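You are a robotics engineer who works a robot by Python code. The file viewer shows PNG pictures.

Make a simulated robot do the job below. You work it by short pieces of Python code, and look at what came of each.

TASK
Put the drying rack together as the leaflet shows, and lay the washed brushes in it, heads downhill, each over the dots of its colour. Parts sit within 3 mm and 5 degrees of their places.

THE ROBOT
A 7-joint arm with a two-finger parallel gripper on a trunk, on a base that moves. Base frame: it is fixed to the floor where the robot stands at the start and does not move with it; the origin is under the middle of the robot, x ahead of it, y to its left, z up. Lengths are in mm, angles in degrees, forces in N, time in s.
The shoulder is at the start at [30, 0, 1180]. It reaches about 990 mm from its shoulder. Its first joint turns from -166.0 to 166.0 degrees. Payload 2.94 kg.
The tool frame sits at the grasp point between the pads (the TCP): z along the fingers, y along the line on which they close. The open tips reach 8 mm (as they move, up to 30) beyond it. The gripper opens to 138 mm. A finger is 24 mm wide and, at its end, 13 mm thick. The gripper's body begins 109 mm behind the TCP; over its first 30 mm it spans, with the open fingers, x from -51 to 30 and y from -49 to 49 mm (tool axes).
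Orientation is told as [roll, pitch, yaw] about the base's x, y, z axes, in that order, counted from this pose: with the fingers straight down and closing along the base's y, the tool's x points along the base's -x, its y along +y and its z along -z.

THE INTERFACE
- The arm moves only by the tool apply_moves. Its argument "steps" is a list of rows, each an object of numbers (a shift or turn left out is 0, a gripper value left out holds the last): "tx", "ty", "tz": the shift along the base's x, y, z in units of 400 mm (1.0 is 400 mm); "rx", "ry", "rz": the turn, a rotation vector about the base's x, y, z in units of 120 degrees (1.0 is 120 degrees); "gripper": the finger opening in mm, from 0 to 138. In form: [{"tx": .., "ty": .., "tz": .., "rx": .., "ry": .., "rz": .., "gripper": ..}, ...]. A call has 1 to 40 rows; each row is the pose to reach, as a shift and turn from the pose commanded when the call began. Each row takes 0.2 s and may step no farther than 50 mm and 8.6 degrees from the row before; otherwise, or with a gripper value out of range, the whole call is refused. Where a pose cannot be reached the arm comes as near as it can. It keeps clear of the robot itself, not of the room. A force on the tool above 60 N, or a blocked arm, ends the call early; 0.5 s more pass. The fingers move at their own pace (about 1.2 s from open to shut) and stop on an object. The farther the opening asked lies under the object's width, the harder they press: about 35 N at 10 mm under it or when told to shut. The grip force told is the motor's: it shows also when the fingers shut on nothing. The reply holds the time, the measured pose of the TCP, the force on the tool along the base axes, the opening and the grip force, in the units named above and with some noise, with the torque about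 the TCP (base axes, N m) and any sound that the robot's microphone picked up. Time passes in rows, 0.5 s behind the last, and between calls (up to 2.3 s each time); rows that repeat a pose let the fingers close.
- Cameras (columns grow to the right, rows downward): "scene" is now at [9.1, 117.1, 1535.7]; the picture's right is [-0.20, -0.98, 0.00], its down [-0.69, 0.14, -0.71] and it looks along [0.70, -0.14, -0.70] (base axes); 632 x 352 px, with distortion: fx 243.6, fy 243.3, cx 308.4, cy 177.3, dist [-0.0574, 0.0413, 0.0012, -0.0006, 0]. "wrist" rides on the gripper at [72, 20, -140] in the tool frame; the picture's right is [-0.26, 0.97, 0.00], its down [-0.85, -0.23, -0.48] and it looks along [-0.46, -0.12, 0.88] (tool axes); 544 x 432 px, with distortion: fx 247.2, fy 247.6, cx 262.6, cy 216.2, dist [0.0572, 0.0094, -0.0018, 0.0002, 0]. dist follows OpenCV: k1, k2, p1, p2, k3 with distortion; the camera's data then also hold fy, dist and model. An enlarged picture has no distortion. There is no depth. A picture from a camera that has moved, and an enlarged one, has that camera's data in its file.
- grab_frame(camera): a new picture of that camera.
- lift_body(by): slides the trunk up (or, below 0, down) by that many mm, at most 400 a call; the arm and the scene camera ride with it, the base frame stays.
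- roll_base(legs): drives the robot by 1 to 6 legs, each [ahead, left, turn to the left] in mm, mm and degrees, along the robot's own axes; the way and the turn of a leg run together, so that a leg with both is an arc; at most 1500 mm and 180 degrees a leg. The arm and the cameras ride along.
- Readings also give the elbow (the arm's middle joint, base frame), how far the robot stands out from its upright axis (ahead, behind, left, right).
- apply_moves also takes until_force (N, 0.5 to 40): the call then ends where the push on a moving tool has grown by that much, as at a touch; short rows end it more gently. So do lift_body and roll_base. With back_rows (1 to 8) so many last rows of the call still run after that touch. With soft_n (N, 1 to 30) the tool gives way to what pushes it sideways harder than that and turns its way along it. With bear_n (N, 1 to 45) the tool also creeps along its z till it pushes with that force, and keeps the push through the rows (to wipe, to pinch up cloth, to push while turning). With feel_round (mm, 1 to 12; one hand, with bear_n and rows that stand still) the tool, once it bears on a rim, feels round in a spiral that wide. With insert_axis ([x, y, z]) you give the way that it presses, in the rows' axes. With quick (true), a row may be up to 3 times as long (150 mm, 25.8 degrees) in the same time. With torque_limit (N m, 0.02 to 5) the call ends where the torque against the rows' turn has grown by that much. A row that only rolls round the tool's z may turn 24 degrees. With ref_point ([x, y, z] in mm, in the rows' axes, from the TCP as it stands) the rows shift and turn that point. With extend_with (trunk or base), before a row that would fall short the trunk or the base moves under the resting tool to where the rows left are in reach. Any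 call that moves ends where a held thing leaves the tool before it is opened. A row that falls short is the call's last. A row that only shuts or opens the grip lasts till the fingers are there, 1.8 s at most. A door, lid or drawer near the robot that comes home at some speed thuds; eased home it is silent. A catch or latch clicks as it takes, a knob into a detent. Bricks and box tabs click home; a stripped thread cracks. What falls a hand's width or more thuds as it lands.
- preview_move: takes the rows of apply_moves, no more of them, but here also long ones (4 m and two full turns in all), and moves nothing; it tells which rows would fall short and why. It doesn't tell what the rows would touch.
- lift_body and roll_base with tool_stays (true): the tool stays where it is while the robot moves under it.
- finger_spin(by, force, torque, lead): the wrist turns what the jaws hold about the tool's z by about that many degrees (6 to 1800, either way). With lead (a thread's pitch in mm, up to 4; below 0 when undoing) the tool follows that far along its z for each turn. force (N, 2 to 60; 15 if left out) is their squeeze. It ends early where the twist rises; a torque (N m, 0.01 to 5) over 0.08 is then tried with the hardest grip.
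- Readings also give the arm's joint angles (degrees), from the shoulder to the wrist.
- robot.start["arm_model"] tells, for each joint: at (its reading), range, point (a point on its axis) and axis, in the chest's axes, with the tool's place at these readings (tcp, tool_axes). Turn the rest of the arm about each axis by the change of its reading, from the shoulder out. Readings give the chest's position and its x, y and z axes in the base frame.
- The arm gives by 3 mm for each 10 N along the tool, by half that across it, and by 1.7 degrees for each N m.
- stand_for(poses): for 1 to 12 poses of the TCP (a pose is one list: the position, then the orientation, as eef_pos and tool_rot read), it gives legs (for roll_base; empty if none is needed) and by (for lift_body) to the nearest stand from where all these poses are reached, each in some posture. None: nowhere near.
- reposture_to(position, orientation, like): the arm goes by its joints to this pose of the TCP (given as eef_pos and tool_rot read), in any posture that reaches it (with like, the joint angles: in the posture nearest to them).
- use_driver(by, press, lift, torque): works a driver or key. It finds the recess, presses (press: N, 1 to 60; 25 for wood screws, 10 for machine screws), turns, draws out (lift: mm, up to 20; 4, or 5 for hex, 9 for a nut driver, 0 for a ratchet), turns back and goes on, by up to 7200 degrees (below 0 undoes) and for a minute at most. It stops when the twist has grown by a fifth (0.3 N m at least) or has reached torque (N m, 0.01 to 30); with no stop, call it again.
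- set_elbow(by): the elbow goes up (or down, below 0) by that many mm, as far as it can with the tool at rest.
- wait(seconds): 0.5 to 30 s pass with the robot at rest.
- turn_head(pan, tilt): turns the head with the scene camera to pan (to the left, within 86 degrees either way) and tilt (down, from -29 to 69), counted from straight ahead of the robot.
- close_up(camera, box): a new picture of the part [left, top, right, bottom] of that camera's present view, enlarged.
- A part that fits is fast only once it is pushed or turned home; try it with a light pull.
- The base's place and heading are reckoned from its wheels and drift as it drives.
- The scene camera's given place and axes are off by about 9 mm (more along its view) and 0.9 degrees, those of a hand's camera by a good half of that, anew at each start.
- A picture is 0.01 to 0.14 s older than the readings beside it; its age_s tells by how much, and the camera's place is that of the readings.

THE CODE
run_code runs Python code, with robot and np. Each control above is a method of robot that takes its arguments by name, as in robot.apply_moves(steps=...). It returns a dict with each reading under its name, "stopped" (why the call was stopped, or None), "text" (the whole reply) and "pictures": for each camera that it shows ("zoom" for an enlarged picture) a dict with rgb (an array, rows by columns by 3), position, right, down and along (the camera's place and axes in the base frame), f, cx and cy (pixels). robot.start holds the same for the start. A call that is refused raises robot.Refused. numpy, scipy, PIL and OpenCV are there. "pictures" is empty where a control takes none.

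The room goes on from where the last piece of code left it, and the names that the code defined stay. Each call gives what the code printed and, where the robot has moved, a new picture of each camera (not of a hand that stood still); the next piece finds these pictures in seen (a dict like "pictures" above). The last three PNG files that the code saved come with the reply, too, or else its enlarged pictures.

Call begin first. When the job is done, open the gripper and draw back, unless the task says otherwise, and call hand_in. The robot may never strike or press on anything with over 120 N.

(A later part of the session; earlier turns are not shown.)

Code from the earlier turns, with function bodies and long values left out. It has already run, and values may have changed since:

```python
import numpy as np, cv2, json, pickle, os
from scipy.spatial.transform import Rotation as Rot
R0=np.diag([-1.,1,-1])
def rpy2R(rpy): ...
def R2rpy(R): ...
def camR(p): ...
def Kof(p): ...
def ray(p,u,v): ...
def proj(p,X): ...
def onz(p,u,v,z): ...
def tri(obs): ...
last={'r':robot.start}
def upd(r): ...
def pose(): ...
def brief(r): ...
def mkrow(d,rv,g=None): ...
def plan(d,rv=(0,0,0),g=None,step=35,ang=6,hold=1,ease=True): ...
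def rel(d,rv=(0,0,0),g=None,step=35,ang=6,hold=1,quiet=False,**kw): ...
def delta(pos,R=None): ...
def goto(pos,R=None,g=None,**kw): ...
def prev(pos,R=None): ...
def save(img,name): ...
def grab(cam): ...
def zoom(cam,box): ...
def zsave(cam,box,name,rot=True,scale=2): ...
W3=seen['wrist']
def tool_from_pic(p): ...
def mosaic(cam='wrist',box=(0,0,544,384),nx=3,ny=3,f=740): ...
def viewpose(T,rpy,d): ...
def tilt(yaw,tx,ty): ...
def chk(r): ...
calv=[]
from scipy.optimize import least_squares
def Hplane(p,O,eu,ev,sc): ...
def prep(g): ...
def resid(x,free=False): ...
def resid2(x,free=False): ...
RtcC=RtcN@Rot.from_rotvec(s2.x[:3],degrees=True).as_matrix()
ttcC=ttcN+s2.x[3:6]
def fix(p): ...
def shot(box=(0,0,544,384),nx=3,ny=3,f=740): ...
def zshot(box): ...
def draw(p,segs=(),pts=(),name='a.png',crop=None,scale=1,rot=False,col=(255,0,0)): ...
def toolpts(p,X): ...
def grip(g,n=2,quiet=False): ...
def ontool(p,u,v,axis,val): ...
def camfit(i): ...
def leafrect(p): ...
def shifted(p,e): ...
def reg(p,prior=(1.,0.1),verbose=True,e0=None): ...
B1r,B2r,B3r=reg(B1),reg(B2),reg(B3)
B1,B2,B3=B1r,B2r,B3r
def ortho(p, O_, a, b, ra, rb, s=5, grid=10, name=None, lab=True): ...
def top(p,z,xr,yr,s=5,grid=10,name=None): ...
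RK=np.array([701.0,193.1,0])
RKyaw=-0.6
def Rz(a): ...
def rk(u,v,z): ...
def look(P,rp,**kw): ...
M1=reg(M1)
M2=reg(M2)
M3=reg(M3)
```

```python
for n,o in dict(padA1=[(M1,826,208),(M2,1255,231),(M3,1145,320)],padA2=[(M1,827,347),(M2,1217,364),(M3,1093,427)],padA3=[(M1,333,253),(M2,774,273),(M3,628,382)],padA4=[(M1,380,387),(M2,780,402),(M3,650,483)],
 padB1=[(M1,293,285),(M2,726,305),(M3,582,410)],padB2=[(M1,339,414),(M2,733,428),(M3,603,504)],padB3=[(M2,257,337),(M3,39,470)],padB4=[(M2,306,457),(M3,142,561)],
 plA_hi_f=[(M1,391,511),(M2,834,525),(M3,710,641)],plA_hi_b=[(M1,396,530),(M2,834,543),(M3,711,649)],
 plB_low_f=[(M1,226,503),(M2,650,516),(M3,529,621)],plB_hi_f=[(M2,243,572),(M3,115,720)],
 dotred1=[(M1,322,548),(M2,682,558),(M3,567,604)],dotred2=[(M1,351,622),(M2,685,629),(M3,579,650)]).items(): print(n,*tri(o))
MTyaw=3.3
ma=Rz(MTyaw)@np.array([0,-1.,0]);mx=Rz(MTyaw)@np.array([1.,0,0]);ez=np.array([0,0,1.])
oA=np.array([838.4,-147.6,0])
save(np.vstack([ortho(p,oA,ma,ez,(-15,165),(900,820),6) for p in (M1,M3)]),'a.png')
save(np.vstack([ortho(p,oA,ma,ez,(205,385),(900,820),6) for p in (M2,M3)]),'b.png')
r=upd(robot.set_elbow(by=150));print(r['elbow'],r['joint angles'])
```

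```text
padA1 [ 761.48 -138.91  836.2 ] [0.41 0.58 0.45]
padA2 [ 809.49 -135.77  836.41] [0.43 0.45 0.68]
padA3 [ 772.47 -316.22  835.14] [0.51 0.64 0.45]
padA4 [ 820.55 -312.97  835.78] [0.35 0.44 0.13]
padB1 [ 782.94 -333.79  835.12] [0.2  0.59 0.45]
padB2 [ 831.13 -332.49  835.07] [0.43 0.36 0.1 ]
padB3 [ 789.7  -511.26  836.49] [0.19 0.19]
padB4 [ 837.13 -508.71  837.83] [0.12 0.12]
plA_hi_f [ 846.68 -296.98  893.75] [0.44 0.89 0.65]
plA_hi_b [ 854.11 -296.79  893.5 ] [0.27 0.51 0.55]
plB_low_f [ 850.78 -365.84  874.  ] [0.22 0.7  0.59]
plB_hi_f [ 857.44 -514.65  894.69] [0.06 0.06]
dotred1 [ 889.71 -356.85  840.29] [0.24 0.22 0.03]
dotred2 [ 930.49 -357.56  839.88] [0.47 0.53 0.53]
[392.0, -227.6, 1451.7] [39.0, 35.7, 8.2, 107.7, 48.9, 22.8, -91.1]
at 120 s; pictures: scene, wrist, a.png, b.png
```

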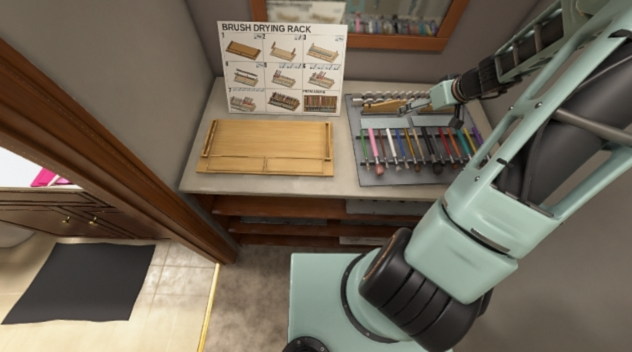

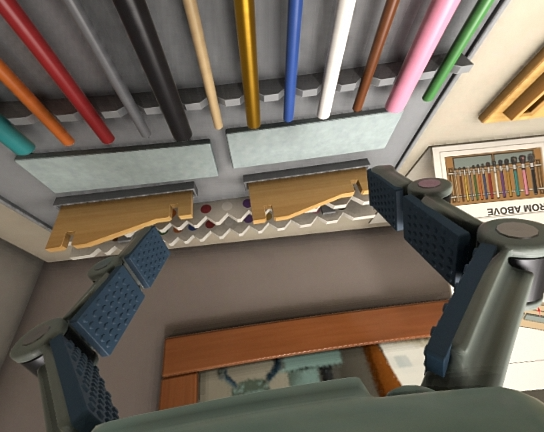

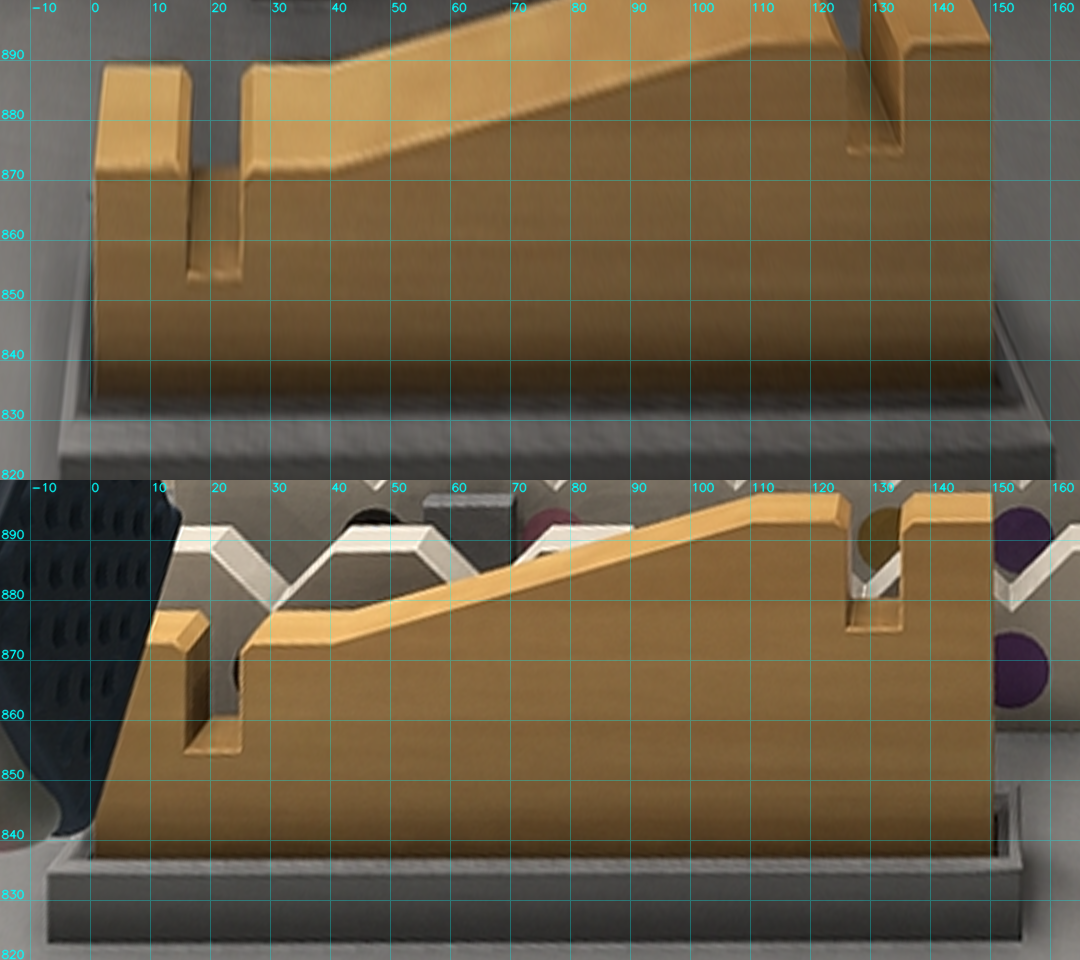

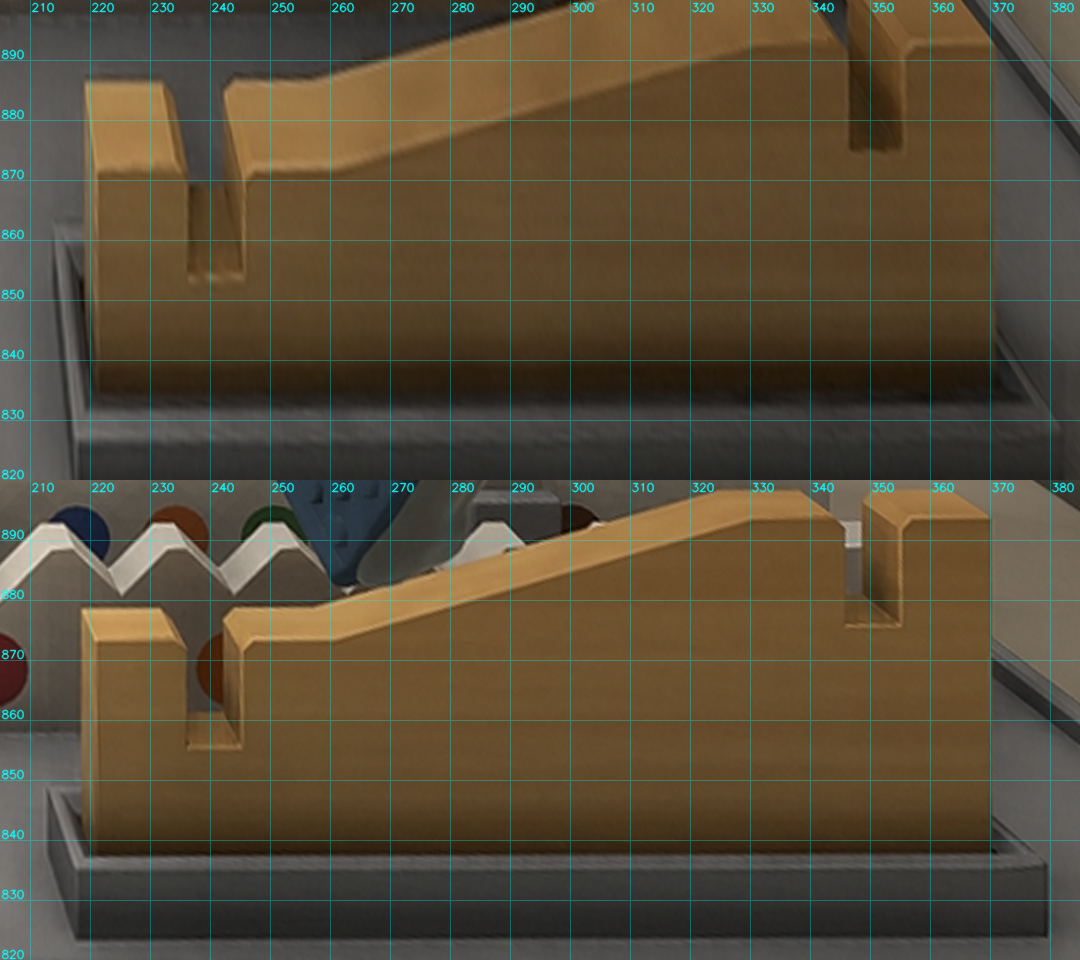

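```python
dd=[]
for p in calv[11:]:
    P,R=tool_from_pic(p);dd.append(R.T@(P-np.array(p['r']['eef_pos'])))
for p in (M1,M2,M3):
    P=p['tcp']-(p['err'][:3] if p.get('err') is not None else 0);dd.append(p['Rt'].T@(P-np.array(p['eef'][0])))
print(np.mean(dd,0),np.std(dd,0))
eoff=(np.mean(dd,0)*11+np.array([-0.3,0.3,-1.7])*12)/23
G={'R':np.eye(3),'t':np.zeros(3)}
def fix(p):
    if p.get('fixed'): return p
    P,R=tool_from_pic(p);P=G['R']@P+G['t'];R=G['R']@R;q=dict(p);Rc=R@RtcC
    q.update(position=P+R@ttcC,right=Rc[:,0],down=Rc[:,1],along=Rc[:,2],fixed=True,tcp=P,Rt=R);return q
def wpose():
    P,R=pose();return G['R']@(P+R@eoff)+G['t'],G['R']@R
C={}
C['P'],C['R']=wpose()
def show(r,tag=''):
    P,R=wpose()
    print(tag,'cmd',np.round(C['P'],1),'read',np.round(P,1),np.round(R2rpy(R),1),'F',r['contact_force'],'T',r['ft_torque'],'w',r['grip_width'],'gf',r['gripper_force'],'elb',[round(x) for x in r['elbow']],'' if not r['stopped'] else 'STOP '+str(r['stopped']));chk(r)
class Halt(Exception): pass
def mv(P=None,R=None,g=None,d=None,quiet=False,step=35,ang=6,hold=2,**kw):
    if R is None: R=C['R']
    elif np.shape(R)==(3,): R=rpy2R(R)
    if P is None: P=C['P']+(np.zeros(3) if d is None else np.array(d,float))
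    P=np.array(P,float)
    dw=G['R'].T@(P-C['P']);rv=G['R'].T@Rot.from_matrix(R@C['R'].T).as_rotvec(degrees=True)
    r=rel(dw,rv,g,step,ang,hold,quiet=True,**kw)
    bad=r['stopped'] or 'out of reach' in r['text']
    if bad: C['P'],C['R']=wpose()
    else: C['P'],C['R']=P,R
    if not quiet or bad: show(r)
    if bad and 'until_force' not in kw: raise Halt(r['text'])
    return r
def setg(g,n=2):
    r=upd(robot.apply_moves(steps=[dict(gripper=float(g))]*n));show(r,'grip');return r
def sync(p=None,box=(0,0,544,384),nx=3,ny=3,f=740,use=True,verbose=True):
    upd(robot.wait(seconds=0.5))
    m=shot(box,nx,ny,f) if p is None else p
    m=reg(m,verbose=verbose)
    if m['err'] is not None:
        if verbose: print('sync d',np.round(m['tcp']-C['P'],2),np.round(Rot.from_matrix(m['Rt']@C['R'].T).as_rotvec(degrees=True),2))
        if use: C['P'],C['R']=m['tcp'].copy(),m['Rt'].copy()
    else:
        Pe,Re=wpose();Pm=(Pe+m['tcp']+C['P'])/3
        if verbose: print('nosync pic-cmd',np.round(m['tcp']-C['P'],2),'eef-cmd',np.round(Pe-C['P'],2),np.round(Rot.from_matrix(m['Rt']@C['R'].T).as_rotvec(degrees=True),2))
        m=dict(shifted(m,np.r_[Pm-m['tcp'],0,0,0]),err=None)
        if use: C['P'],C['R']=m['tcp'].copy(),m['Rt'].copy()
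    return m
PA=oA+75.4*ma+3.5*mx;PB=oA+295.5*ma+3.1*mx;print(PA,PB)
mv([760,-250,1040],[0,0,0])
mv([PA[0],PA[1],990],[0,0,-86.7],g=28)
V=sync();save(V['rgb'],'a.png');print(last['r']['joint angles'])
```

```text
[-0.95  0.16 -1.76] [0.74 0.95 0.71]
[ 846.23 -222.67    0.  ] [ 858.51 -442.43    0.  ]
 cmd [ 760. -250. 1040.] read [ 761.  -250.9 1041.9] [-0.3  0.   0. ] F [0.3, -0.1, 0.5] T [-0.02, -0.01, -0.01] w 137.8 gf 0.1 elb [464, -104, 1436] 
  >> mean force: [0.1, 0.15, 0.17]
 cmd [ 846.2 -222.7  990. ] read [ 847.2 -223.5  993.2] [ -0.3   0.3 -86.6] F [-0.6, 0.0, -0.4] T [-0.01, 0.01, -0.02] w 28.5 gf 0.0 elb [531, -81, 1331] 
  >> mean force: [0.27, 0.0, -0.42]
reg failed 0
nosync pic-cmd [ 2.66 -1.93  2.71] eef-cmd [ 1.05 -0.73  3.32] [ 0.28 -0.03  0.22]
[-3.3, 61.1, -38.1, 53.9, 34.3, 74.5, 58.9]
at 126 s; pictures: scene, wrist, a.png
```

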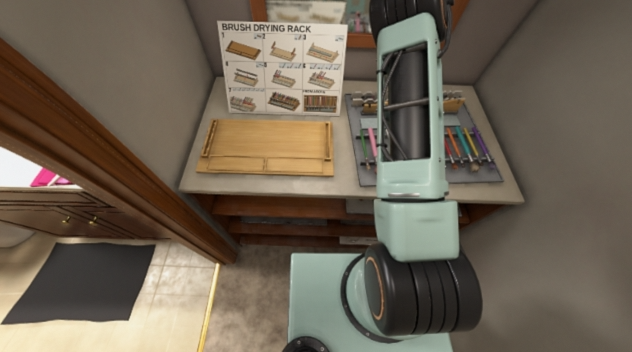

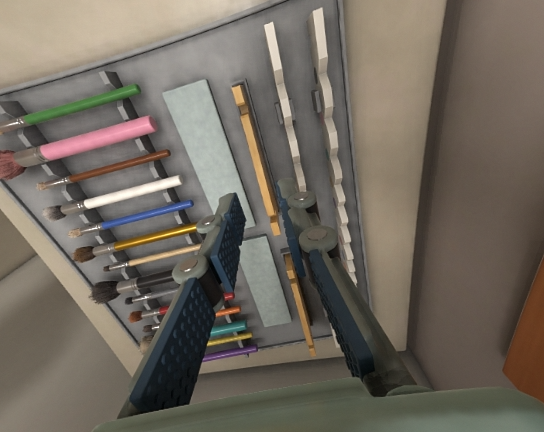

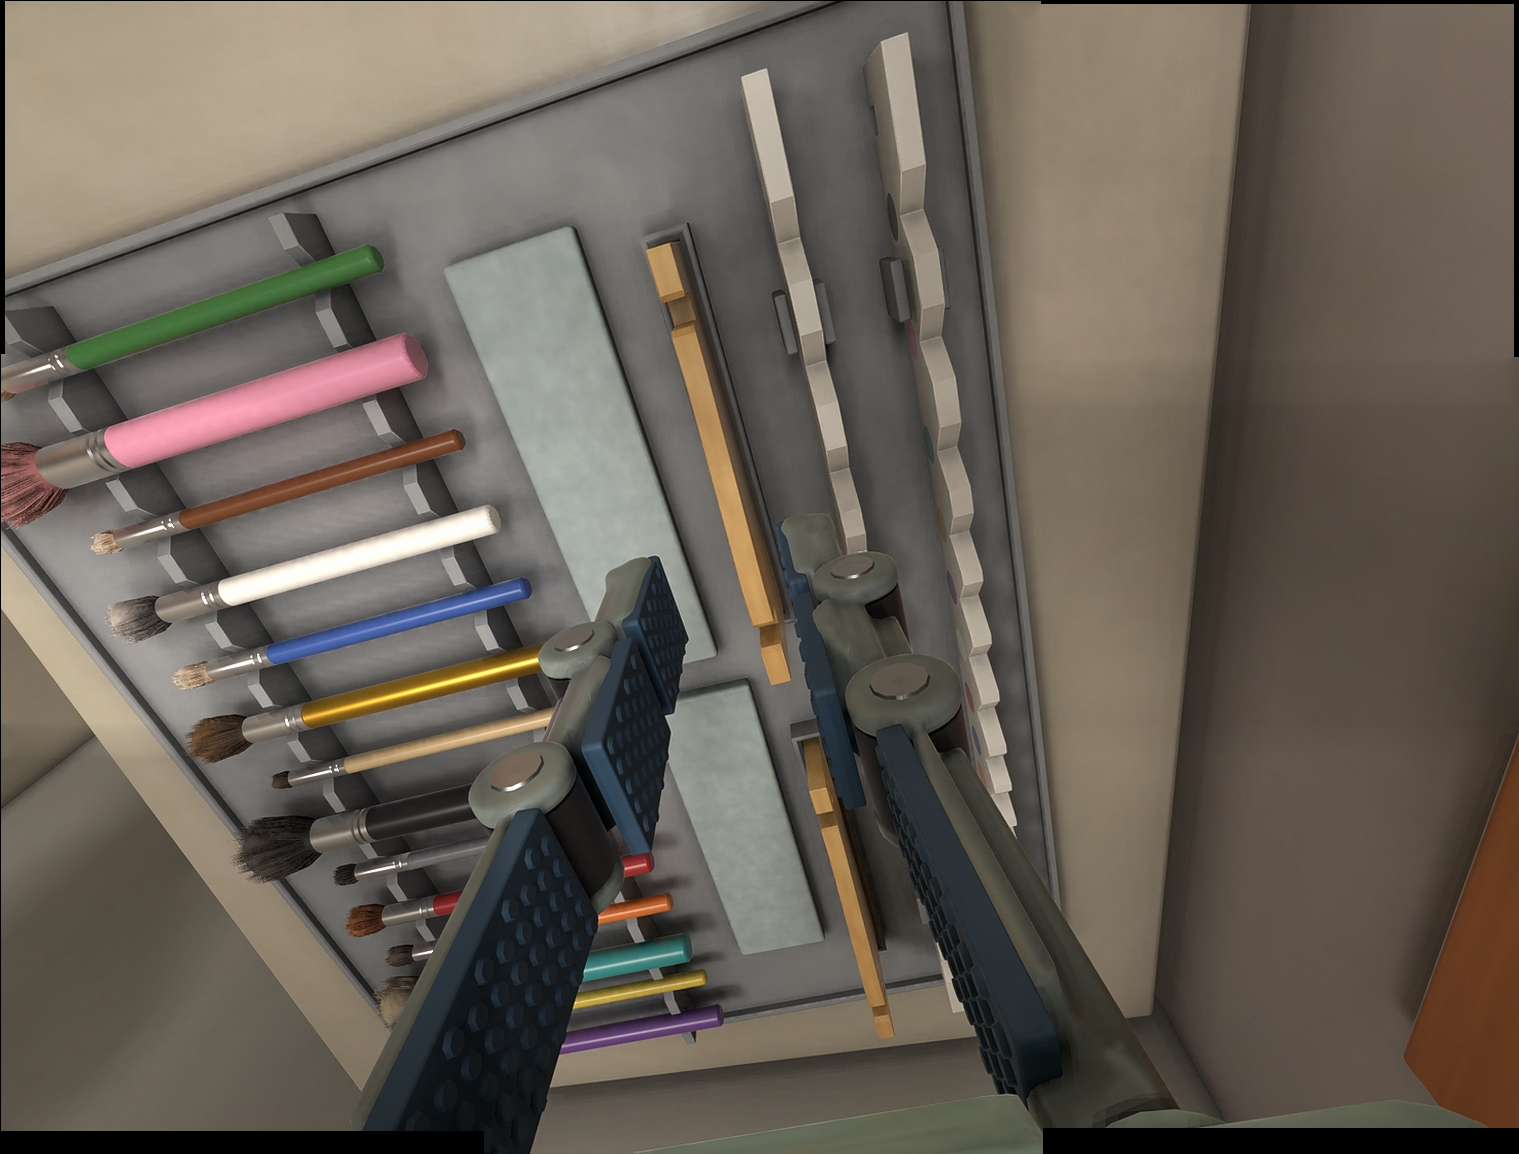

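```python
from scipy.ndimage import map_coordinates, gaussian_filter
def edgefit(pics,model,x0,sig,search=(8,4,2.5),n=10,minc=4,verbose=True):
    # model(x,k) -> list of (A,B) 3D segments seen in picture k
    x=np.array(x0,float);x0=np.array(x0,float);sig=np.array(sig,float)
    ims=[gaussian_filter(p['rgb'].astype(np.float32),(0.8,0.8,0)) for p in pics]
    for sr in search:
        meas=[]
        for k,p in enumerate(pics):
            H_,W_=ims[k].shape[:2]
            for j,(A,B) in enumerate(model(x,k)):
                A=np.array(A);B=np.array(B)
                if min((A-p['position'])@p['along'],(B-p['position'])@p['along'])<10: continue
                a,b=proj(p,[A,B]);L=np.linalg.norm(b-a)
                if L<6: continue
                t=(b-a)/L;nn=np.array([-t[1],t[0]]);m=int(np.clip(L/12,1,n))
                for f_ in (np.arange(m)+0.5)/m*0.8+0.1:
                    c=a+(b-a)*f_
                    if not(sr+6<c[0]<W_-sr-6 and sr+6<c[1]<H_-sr-6): continue
                    if p.get('mask') is not None and p['mask'][int(c[1]),int(c[0])]: continue
                    o=np.arange(-sr-1,sr+1.01,0.25);al=np.linspace(-1,1,7)*min(4,L*0.25)
                    g=c+o[:,None,None]*nn+al[None,:,None]*t
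                    pr=np.stack([map_coordinates(ims[k][...,ch],[g[...,1],g[...,0]],order=1).mean(1) for ch in range(3)],1)
                    gr=np.linalg.norm(pr[4:]-pr[:-4],axis=1);oo=o[2:-2]
                    i=np.argmax(gr*(1-0.3*(oo/sr)**2))
                    if gr[i]<minc or i in(0,len(gr)-1): continue
                    lo,hi=max(i-4,0),min(i+5,len(gr));w=np.clip(gr[lo:hi]-0.6*gr[i],0,None)
                    meas.append((k,j,c+nn*(w@oo[lo:hi]/w.sum())))
        def f(x):
            out=[];cache={}
            for k in range(len(pics)):
                sg=np.array(model(x,k),float)
                cache[k]=proj(pics[k],sg.reshape(-1,3)).reshape(-1,2,2) if len(sg) else None
            for k,j,q in meas:
                a,b=cache[k][j];t=(b-a)/np.linalg.norm(b-a);out.append((q-a)@np.array([-t[1],t[0]]))
            return np.r_[np.array(out)/0.7,(x-x0)/sig]
        s=least_squares(f,x,loss='cauchy',x_scale=sig);x=s.x
    res=s.fun[:len(meas)]*0.7
    sd=np.sqrt(np.diag(np.linalg.inv(s.jac.T@s.jac+1e-9*np.eye(len(x)))))
    if verbose: print('fit',np.round(x,2).tolist(),'sd',np.round(sd,2).tolist(),'n',len(meas),'inl',int((abs(res)<1.2).sum()),'med',round(float(np.median(abs(res))),2))
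    return x
def fingermask(p,grow=1.5):
    w=p['w']/2;m=np.zeros(p['rgb'].shape[:2],np.uint8);tz=30 if w<35 else 30-22*((w-35)/34)**2
    for s_ in (1,-1):
        for z0,z1,y0,y1,y2,y3 in [(tz,tz-30,0,13,0,15),(tz-22,tz-80,0,24,0,28),(tz-70,tz-130,2,30,10,45)]:
            X=[[x,s_*(w+y),z] for x in(-12-grow,12+grow) for y,z in((y0-grow,z0+grow),(y1+grow,z0+grow),(y2-grow,z1),(y3+grow,z1))]
            uv=proj(p,toolpts(p,X)).clip(-5000,5000)
            cv2.fillConvexPoly(m,cv2.convexHull(uv.astype(np.int32)),1)
    # gripper body
    d=np.array([[-2,0.72,1],[2,0.62,1],[2,3,1],[-2,3,1.]]);uv=(d@Kof(p).T)[:,:2]
    cv2.fillConvexPoly(m,uv.astype(np.int32),1)
    p['mask']=m;return p
# plate frame: x along (to the tall end), y thickness, z up; origin: centre, at low-end top
PLprof=[(-75,0),(-61.2,0),(-59.6,-1.6),(-59.6,-18),(-50.4,-18),(-50.4,-1.6),(-48.8,0),(-35,0),(35,20.4),(48.8,20.4),(50.4,18.8),(50.4,2.4),(59.6,2.4),(59.6,18.8),(61.2,20.4),(75,20.4)]
def plate_segs():
    s=[]
    for i in (0,6,7,8,14):
        for y in(-4,4): s.append([(PLprof[i][0],y,PLprof[i][1]),(PLprof[i+1][0],y,PLprof[i+1][1])])
    for i in (0,15): s.append([(PLprof[i][0],-4,PLprof[i][1]),(PLprof[i][0],4,PLprof[i][1])])
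    return np.array(s,float)
def xf(segs,P,R): return np.array(segs)@R.T+P
def Rxyz(a,b,c): return Rot.from_euler('xyz',[a,b,c],degrees=True).as_matrix()
def platem(x,k=0): return xf(plate_segs(),x[:3],Rxyz(0,x[4],x[3]))
mv([PA[0],PA[1],935],[0,0,-86.7],quiet=True)
V=fingermask(sync(box=(130,0,400,300),nx=2,ny=2,f=900))
xA=edgefit([V],platem,[PA[0],PA[1],872.8,-86.7,0],[3,3,1,1,0.1])
print('plate in tool',V['Rt'].T@(xA[:3]-V['tcp']),R2rpy(V['Rt']))
im=draw(V,platem(xA),name=None);im[V['mask']>0]=(im[V['mask']>0]*0.6).astype(np.uint8);save(im,'a.png')
```

```text
reg failed 0
nosync pic-cmd [1.4  0.24 1.04] eef-cmd [ 0.13 -1.01 -0.87] [-0.21 -0.43  0.05]
fit [845.3, -223.72, 871.69, -86.55, -0.04] sd [0.07, 0.07, 0.28, 0.06, 0.13] n 58 inl 58 med 0.71
plate in tool [-0.45 -1.95 63.35] [  0.42  -0.23 -86.65]
at 128 s; pictures: scene, wrist, a.png
```

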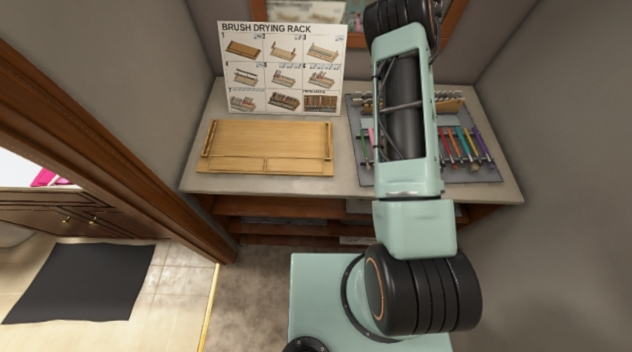

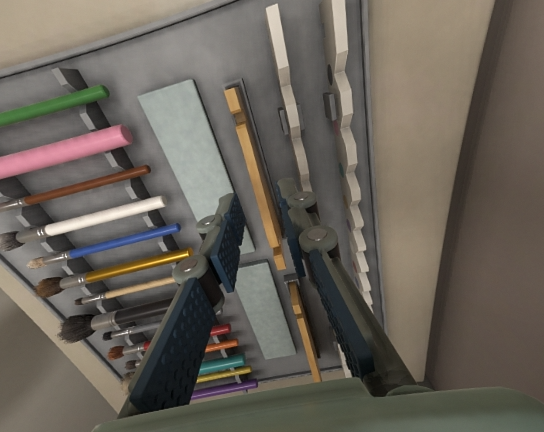

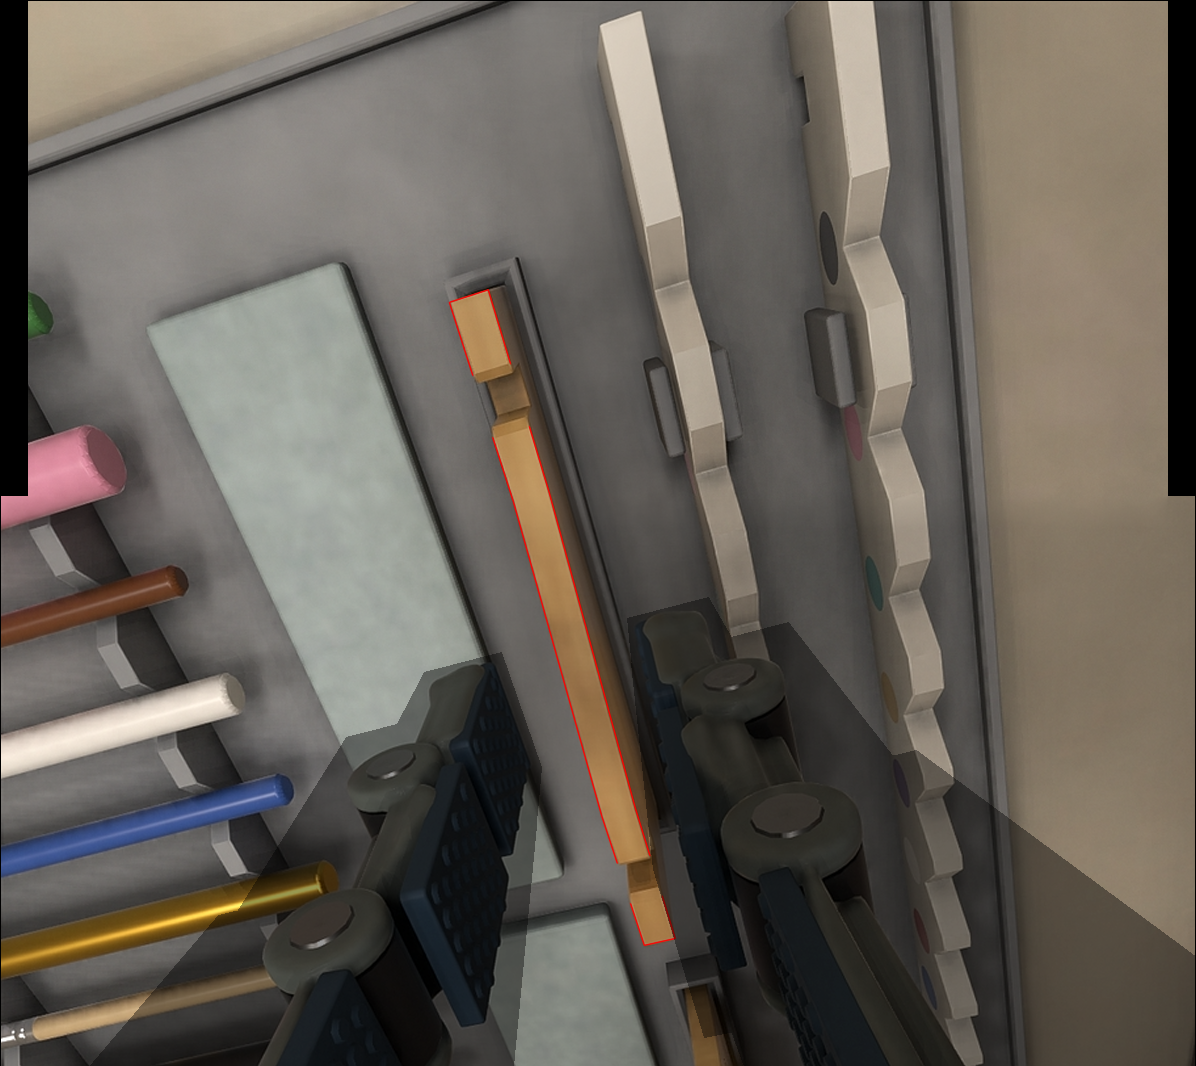

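```python
Rg=rpy2R([0,0,xA[3]])
Pg=xA[:3]+Rz(xA[3])@np.array([5,0.3,12.5])
mv(Pg+[0,0,35],Rg,quiet=True)
r=mv(Pg,Rg,step=8,until_force=5)
V=fingermask(sync(box=(130,0,400,300),nx=2,ny=2,f=900))
xA=edgefit([V],platem,xA,[3,3,1,1,0.1])
print('plate in tool',V['Rt'].T@(xA[:3]-V['tcp']),R2rpy(V['Rt']))
draw(V,platem(xA),name='a.png');
```

```text
cmd [ 845.9 -228.7  884.2] read [ 846.3 -228.1  885. ] [ -0.3   0.4 -86.6] F [-0.3, 0.2, 0.0] T [0.0, 0.0, 0.03] w 28.5 gf 0.0 elb [550, -89, 1283] 
  >> mean force: [-0.16, -0.06, -0.2]
reg failed 0
nosync pic-cmd [ 1.05  1.13 -0.52] eef-cmd [0.28 0.69 0.93] [ 0.28  0.19 -0.09]
fit [844.32, -222.65, 867.41, -86.62, -0.04] sd [0.1, 0.05, 0.56, 0.03, 0.1] n 68 inl 68 med 0.13
plate in tool [ 5.46 -1.65 16.96] [ -0.17   0.29 -86.65]
at 131 s; pictures: scene, wrist, a.png
```

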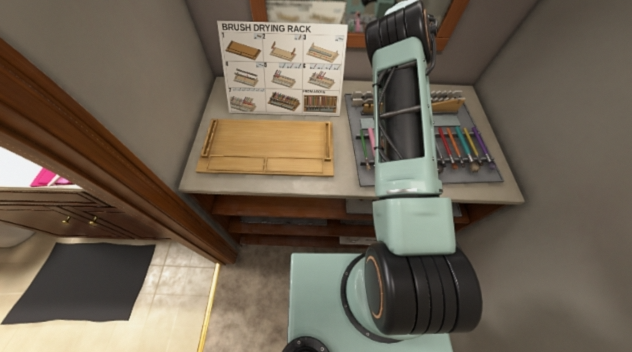

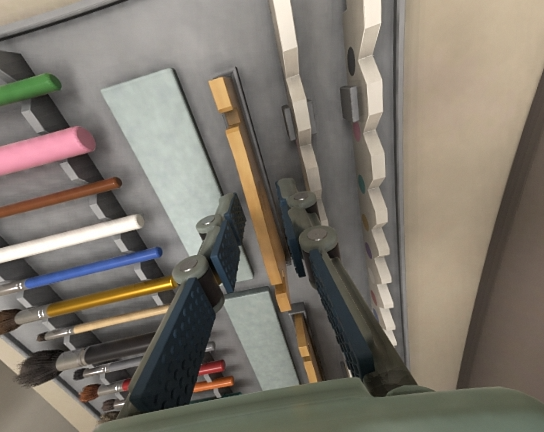

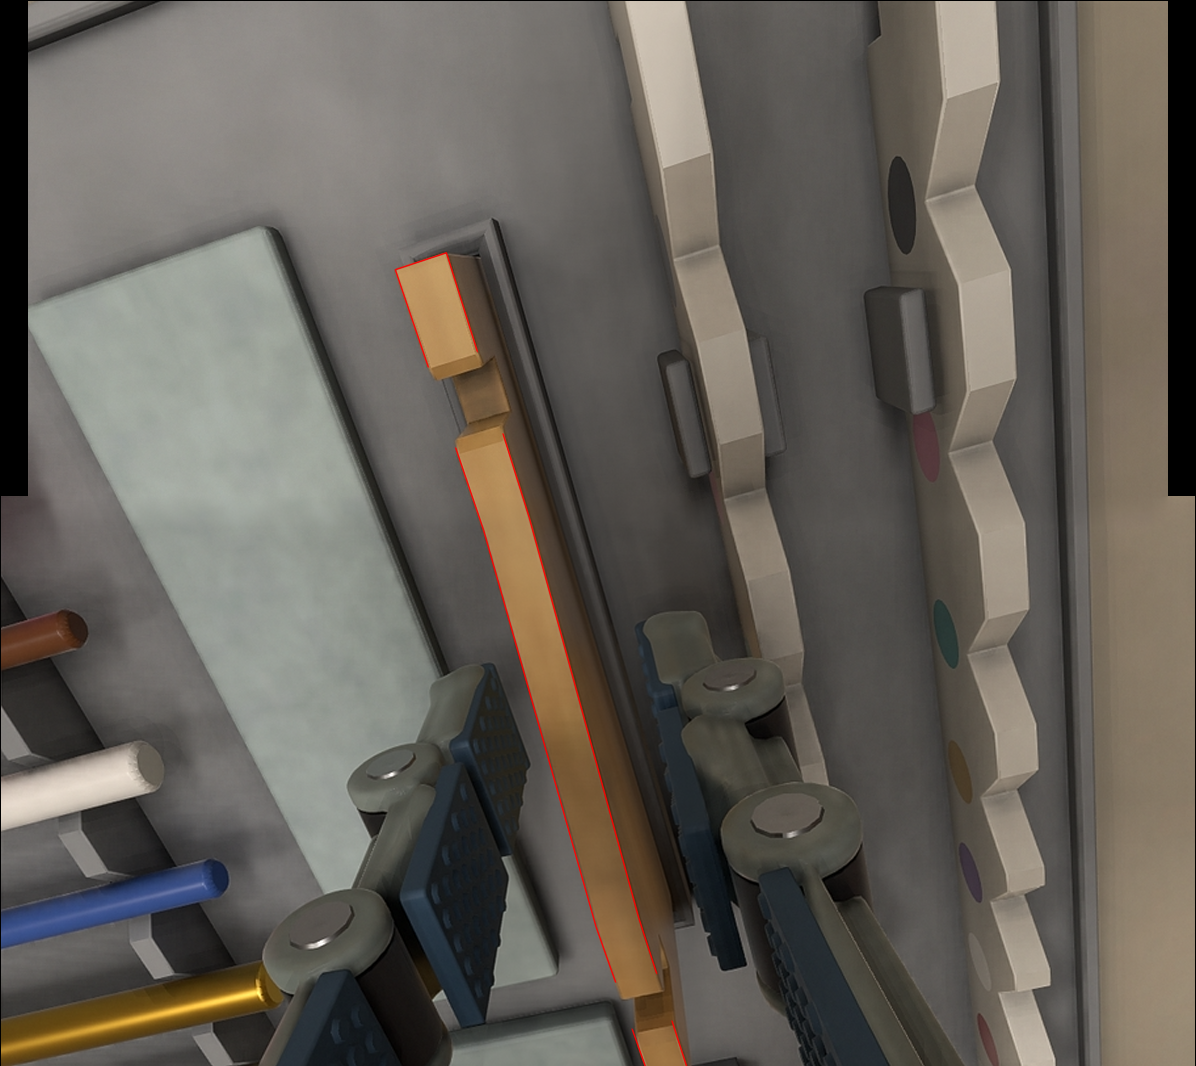

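```python
mv(d=[-0.5,0,0],quiet=True)
setg(13);setg(0,3)
r=mv(d=[0,0,20],step=5,until_force=8)
r=mv(d=[0,0,90])
V=fingermask(sync(box=(130,0,400,380),nx=2,ny=3,f=900))
def inhand(V,segs,P0,R0_,sig=(2,2,1.5,1,1,1),**kw):
    m=lambda x,k=0: toolpts(V,xf(segs,x[:3],Rot.from_rotvec(x[3:],degrees=True).as_matrix()@R0_).reshape(-1,3)).reshape(-1,2,3)
    x=edgefit([V],m,np.r_[P0,0,0,0],sig,**kw)
    return x[:3],Rot.from_rotvec(x[3:],degrees=True).as_matrix()@R0_,m(x)
hP,hR,sg=inhand(V,plate_segs(),[5.3,-0.5,12.5],R0.T,sig=(2,2,1,0.5,1,1))
draw(V,sg,name='a.png');
```

```text
grip cmd [ 845.8 -228.1  884.3] read [ 846.2 -228.   885.1] [ -0.3   0.4 -86.6] F [0.2, 0.3, 0.3] T [-0.03, -0.01, -0.01] w 13.0 gf 0.5 elb [550, -89, 1283] 
  >> mean force: [0.06, 0.13, -0.12]
grip cmd [ 845.8 -228.1  884.3] read [ 846.2 -228.   885. ] [ -0.3   0.4 -86.6] F [-0.4, 0.0, -0.2] T [0.05, 0.01, 0.02] w 7.9 gf 35.1 elb [550, -89, 1283] 
  >> mean force: [0.07, -0.07, -0.27]
 cmd [ 845.8 -228.1  904.3] read [ 845.6 -228.1  904.2] [ -0.3   0.4 -86.6] F [0.0, 0.6, -0.7] T [-0.01, -0.04, -0.02] w 7.9 gf 35.0 elb [549, -88, 1293] 
  >> mean force: [0.03, 0.21, -0.27]
 cmd [ 845.8 -228.1  994.3] read [ 844.  -227.2  994.7] [ -0.4   0.4 -86.5] F [0.1, -0.5, -0.5] T [0.0, 0.02, 0.01] w 7.9 gf 34.7 elb [533, -89, 1334] 
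  >> mean force: [-0.14, 0.2, 0.31]
reg failed 0
nosync pic-cmd [ 1.04  0.9  -1.54] eef-cmd [-1.77  0.99  0.1 ] [ 0.07  0.03 -0.  ]
fit [5.28, -0.8, 13.49, 0.07, -0.65, -0.15] sd [0.08, 0.25, 1.64, 0.48, 1.49, 0.23] n 39 inl 39 med 0.11
at 137 s; pictures: scene, wrist, a.png
```

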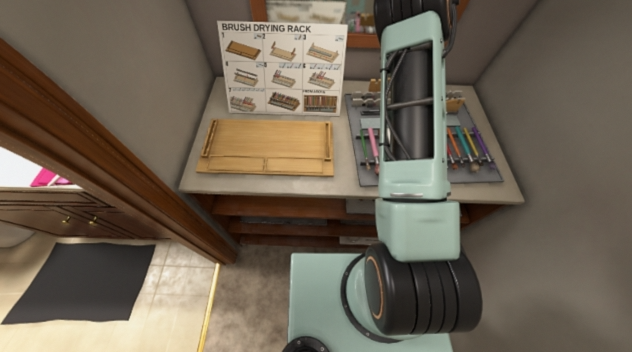

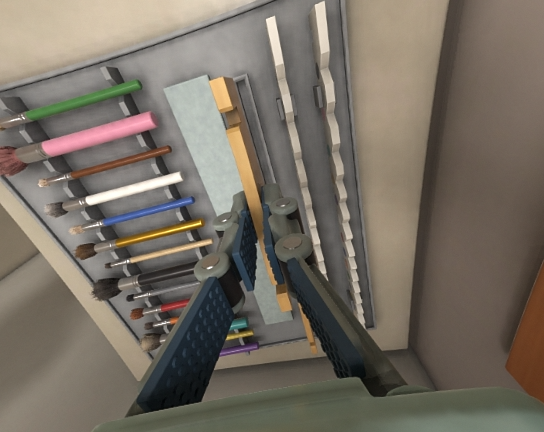

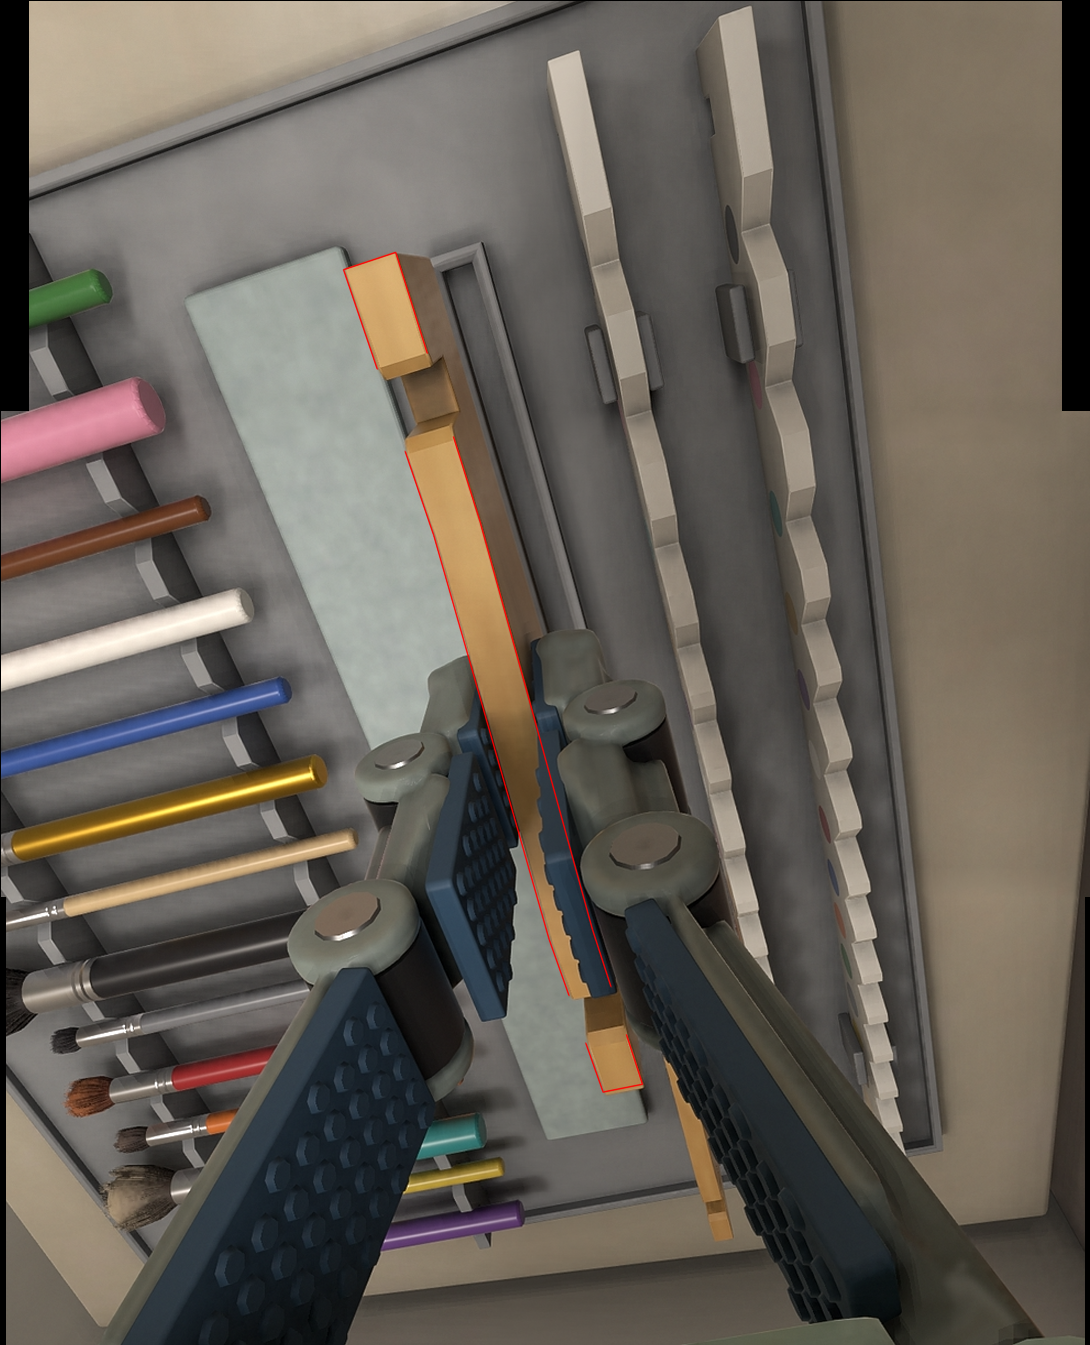

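```python
def fingermask(p,grow=1.0):
    w=p['w']/2;m=np.zeros(p['rgb'].shape[:2],np.uint8);tz=30 if w<35 else 30-22*((w-35)/34)**2
    for s_ in (1,-1):
        for z0,z1,y0,y1,y2,y3 in [(tz,tz-30,0,13,1,15),(tz-24,tz-72,1,22,2,26),(tz-62,tz-130,9,30,20,45)]:
            X=[[x,s_*(w+y)-0.5,z] for x in(-12-grow,12+grow) for y,z in((y0-grow,z0+grow),(y1+grow,z0+grow),(y2-grow,z1),(y3+grow,z1))]
            uv=proj(p,toolpts(p,X)).clip(-5000,5000)
            cv2.fillConvexPoly(m,cv2.convexHull(uv.astype(np.int32)),1)
    d=np.array([[-2,0.72,1],[2,0.62,1],[2,3,1],[-2,3,1.]]);uv=(d@Kof(p).T)[:,:2]
    cv2.fillConvexPoly(m,uv.astype(np.int32),1)
    p['mask']=m;return p
V=fingermask(V)
hP,hR,sg=inhand(V,plate_segs(),[5.3,-0.5,12.5],R0.T,sig=(2,2,1,0.5,1,1))
im=draw(V,sg,name=None);im[V['mask']>0]=(im[V['mask']>0]*0.6).astype(np.uint8);save(im[600:1200,200:900],'a.png')
for uv in [(1215,5),(1060,640),(985,975)]: print('table left edge',onz(B3,*uv,822))
for uv in [(1260,5),(1085,640),(1003,975)]: print('wall/gap',onz(B3,*uv,822))
def pv(P,R):
    if np.shape(R)==(3,): R=rpy2R(R)
    dw=G['R'].T@(np.array(P)-C['P']);rv=G['R'].T@Rot.from_matrix(R@C['R'].T).as_rotvec(degrees=True)
    r=robot.preview_move(steps=plan(dw,rv,step=50,ang=10,hold=0,ease=False)[:40]);print(r['text'])
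pv([706,397,890],[0,0,-0.6]);pv([706,397,960],[0,0,-0.6])
```

```text
fit [5.32, -0.74, 13.17, 0.7, -1.29, -0.26] sd [0.07, 0.1, 0.34, 0.44, 0.4, 0.09] n 58 inl 58 med 0.12
table left edge [552.54 461.28 822.  ]
table left edge [793.18 455.9  822.  ]
table left edge [1040.05  454.74  822.  ]
wall/gap [552.78 476.16 822.  ]
wall/gap [793.38 468.02 822.  ]
wall/gap [1040.25  466.32  822.  ]
every row is in reach
every row is in reach
at 137 s; pictures: scene, wrist, a.png
```

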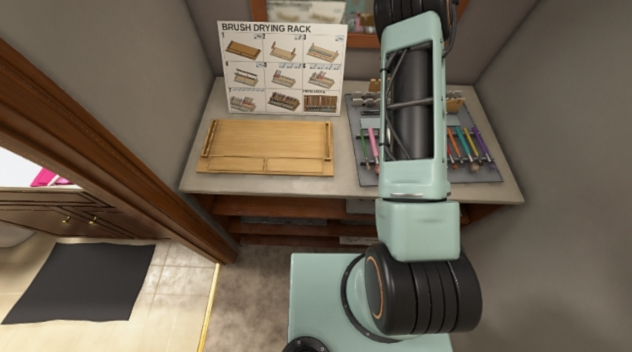

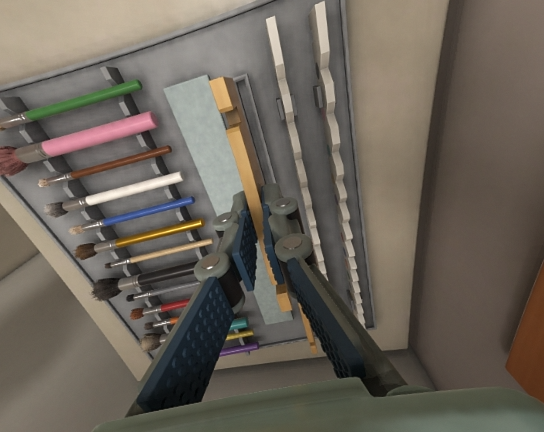

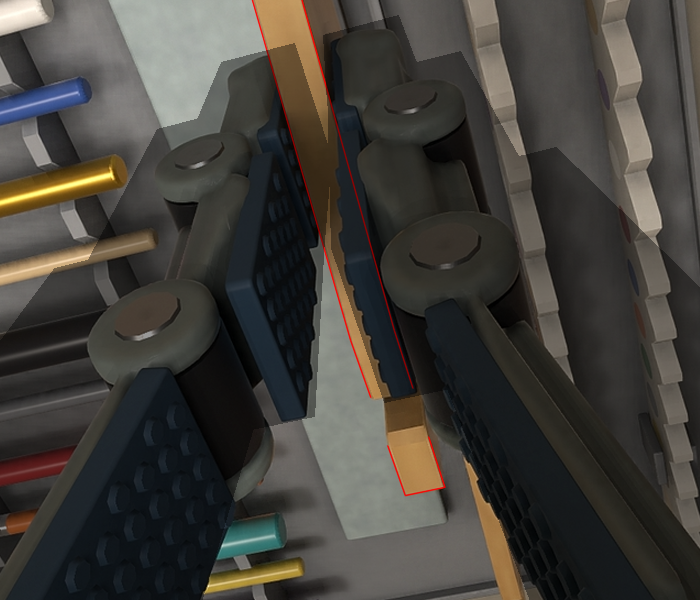

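```python
hRA=V['Rt'].T@Rz(xA[3]);hPA=np.array([5.3,-0.7,12.8])
mv([720,-150,1010],[0,0,-60],quiet=True)
mv([706,250,990],[0,0,-0.6]);print(last['r']['joint angles'])
V=sync();save(V['rgb'],'a.png')
upd(robot.turn_head(pan=20,tilt=40))
S=grab('scene');u,v=proj(S,C['P']+[0,50,150])[0]
zs=zsave('scene',[u-110,v-80,u+110,v+80],'b.png',rot=False)
```

```text
cmd [706. 250. 990.] read [706.1 248.8 989.5] [-0.1 -0.3 -0.7] F [0.1, 0.1, 0.2] T [0.0, 0.0, -0.02] w 7.9 gf 34.4 elb [413, 111, 1402] 
  >> mean force: [-0.01, 0.23, -0.12]
[-45.3, 46.9, -20.1, 75.2, 16.6, 60.7, 24.0]
reg n 97 e [0.51, -0.68, 1.49, -0.13, 0.05, 0.01] rms 0.05
sync d [ 0.04 -1.8   0.53] [ 0.17 -0.08 -0.19]
at 145 s; pictures: scene, wrist, a.png, b.png
```

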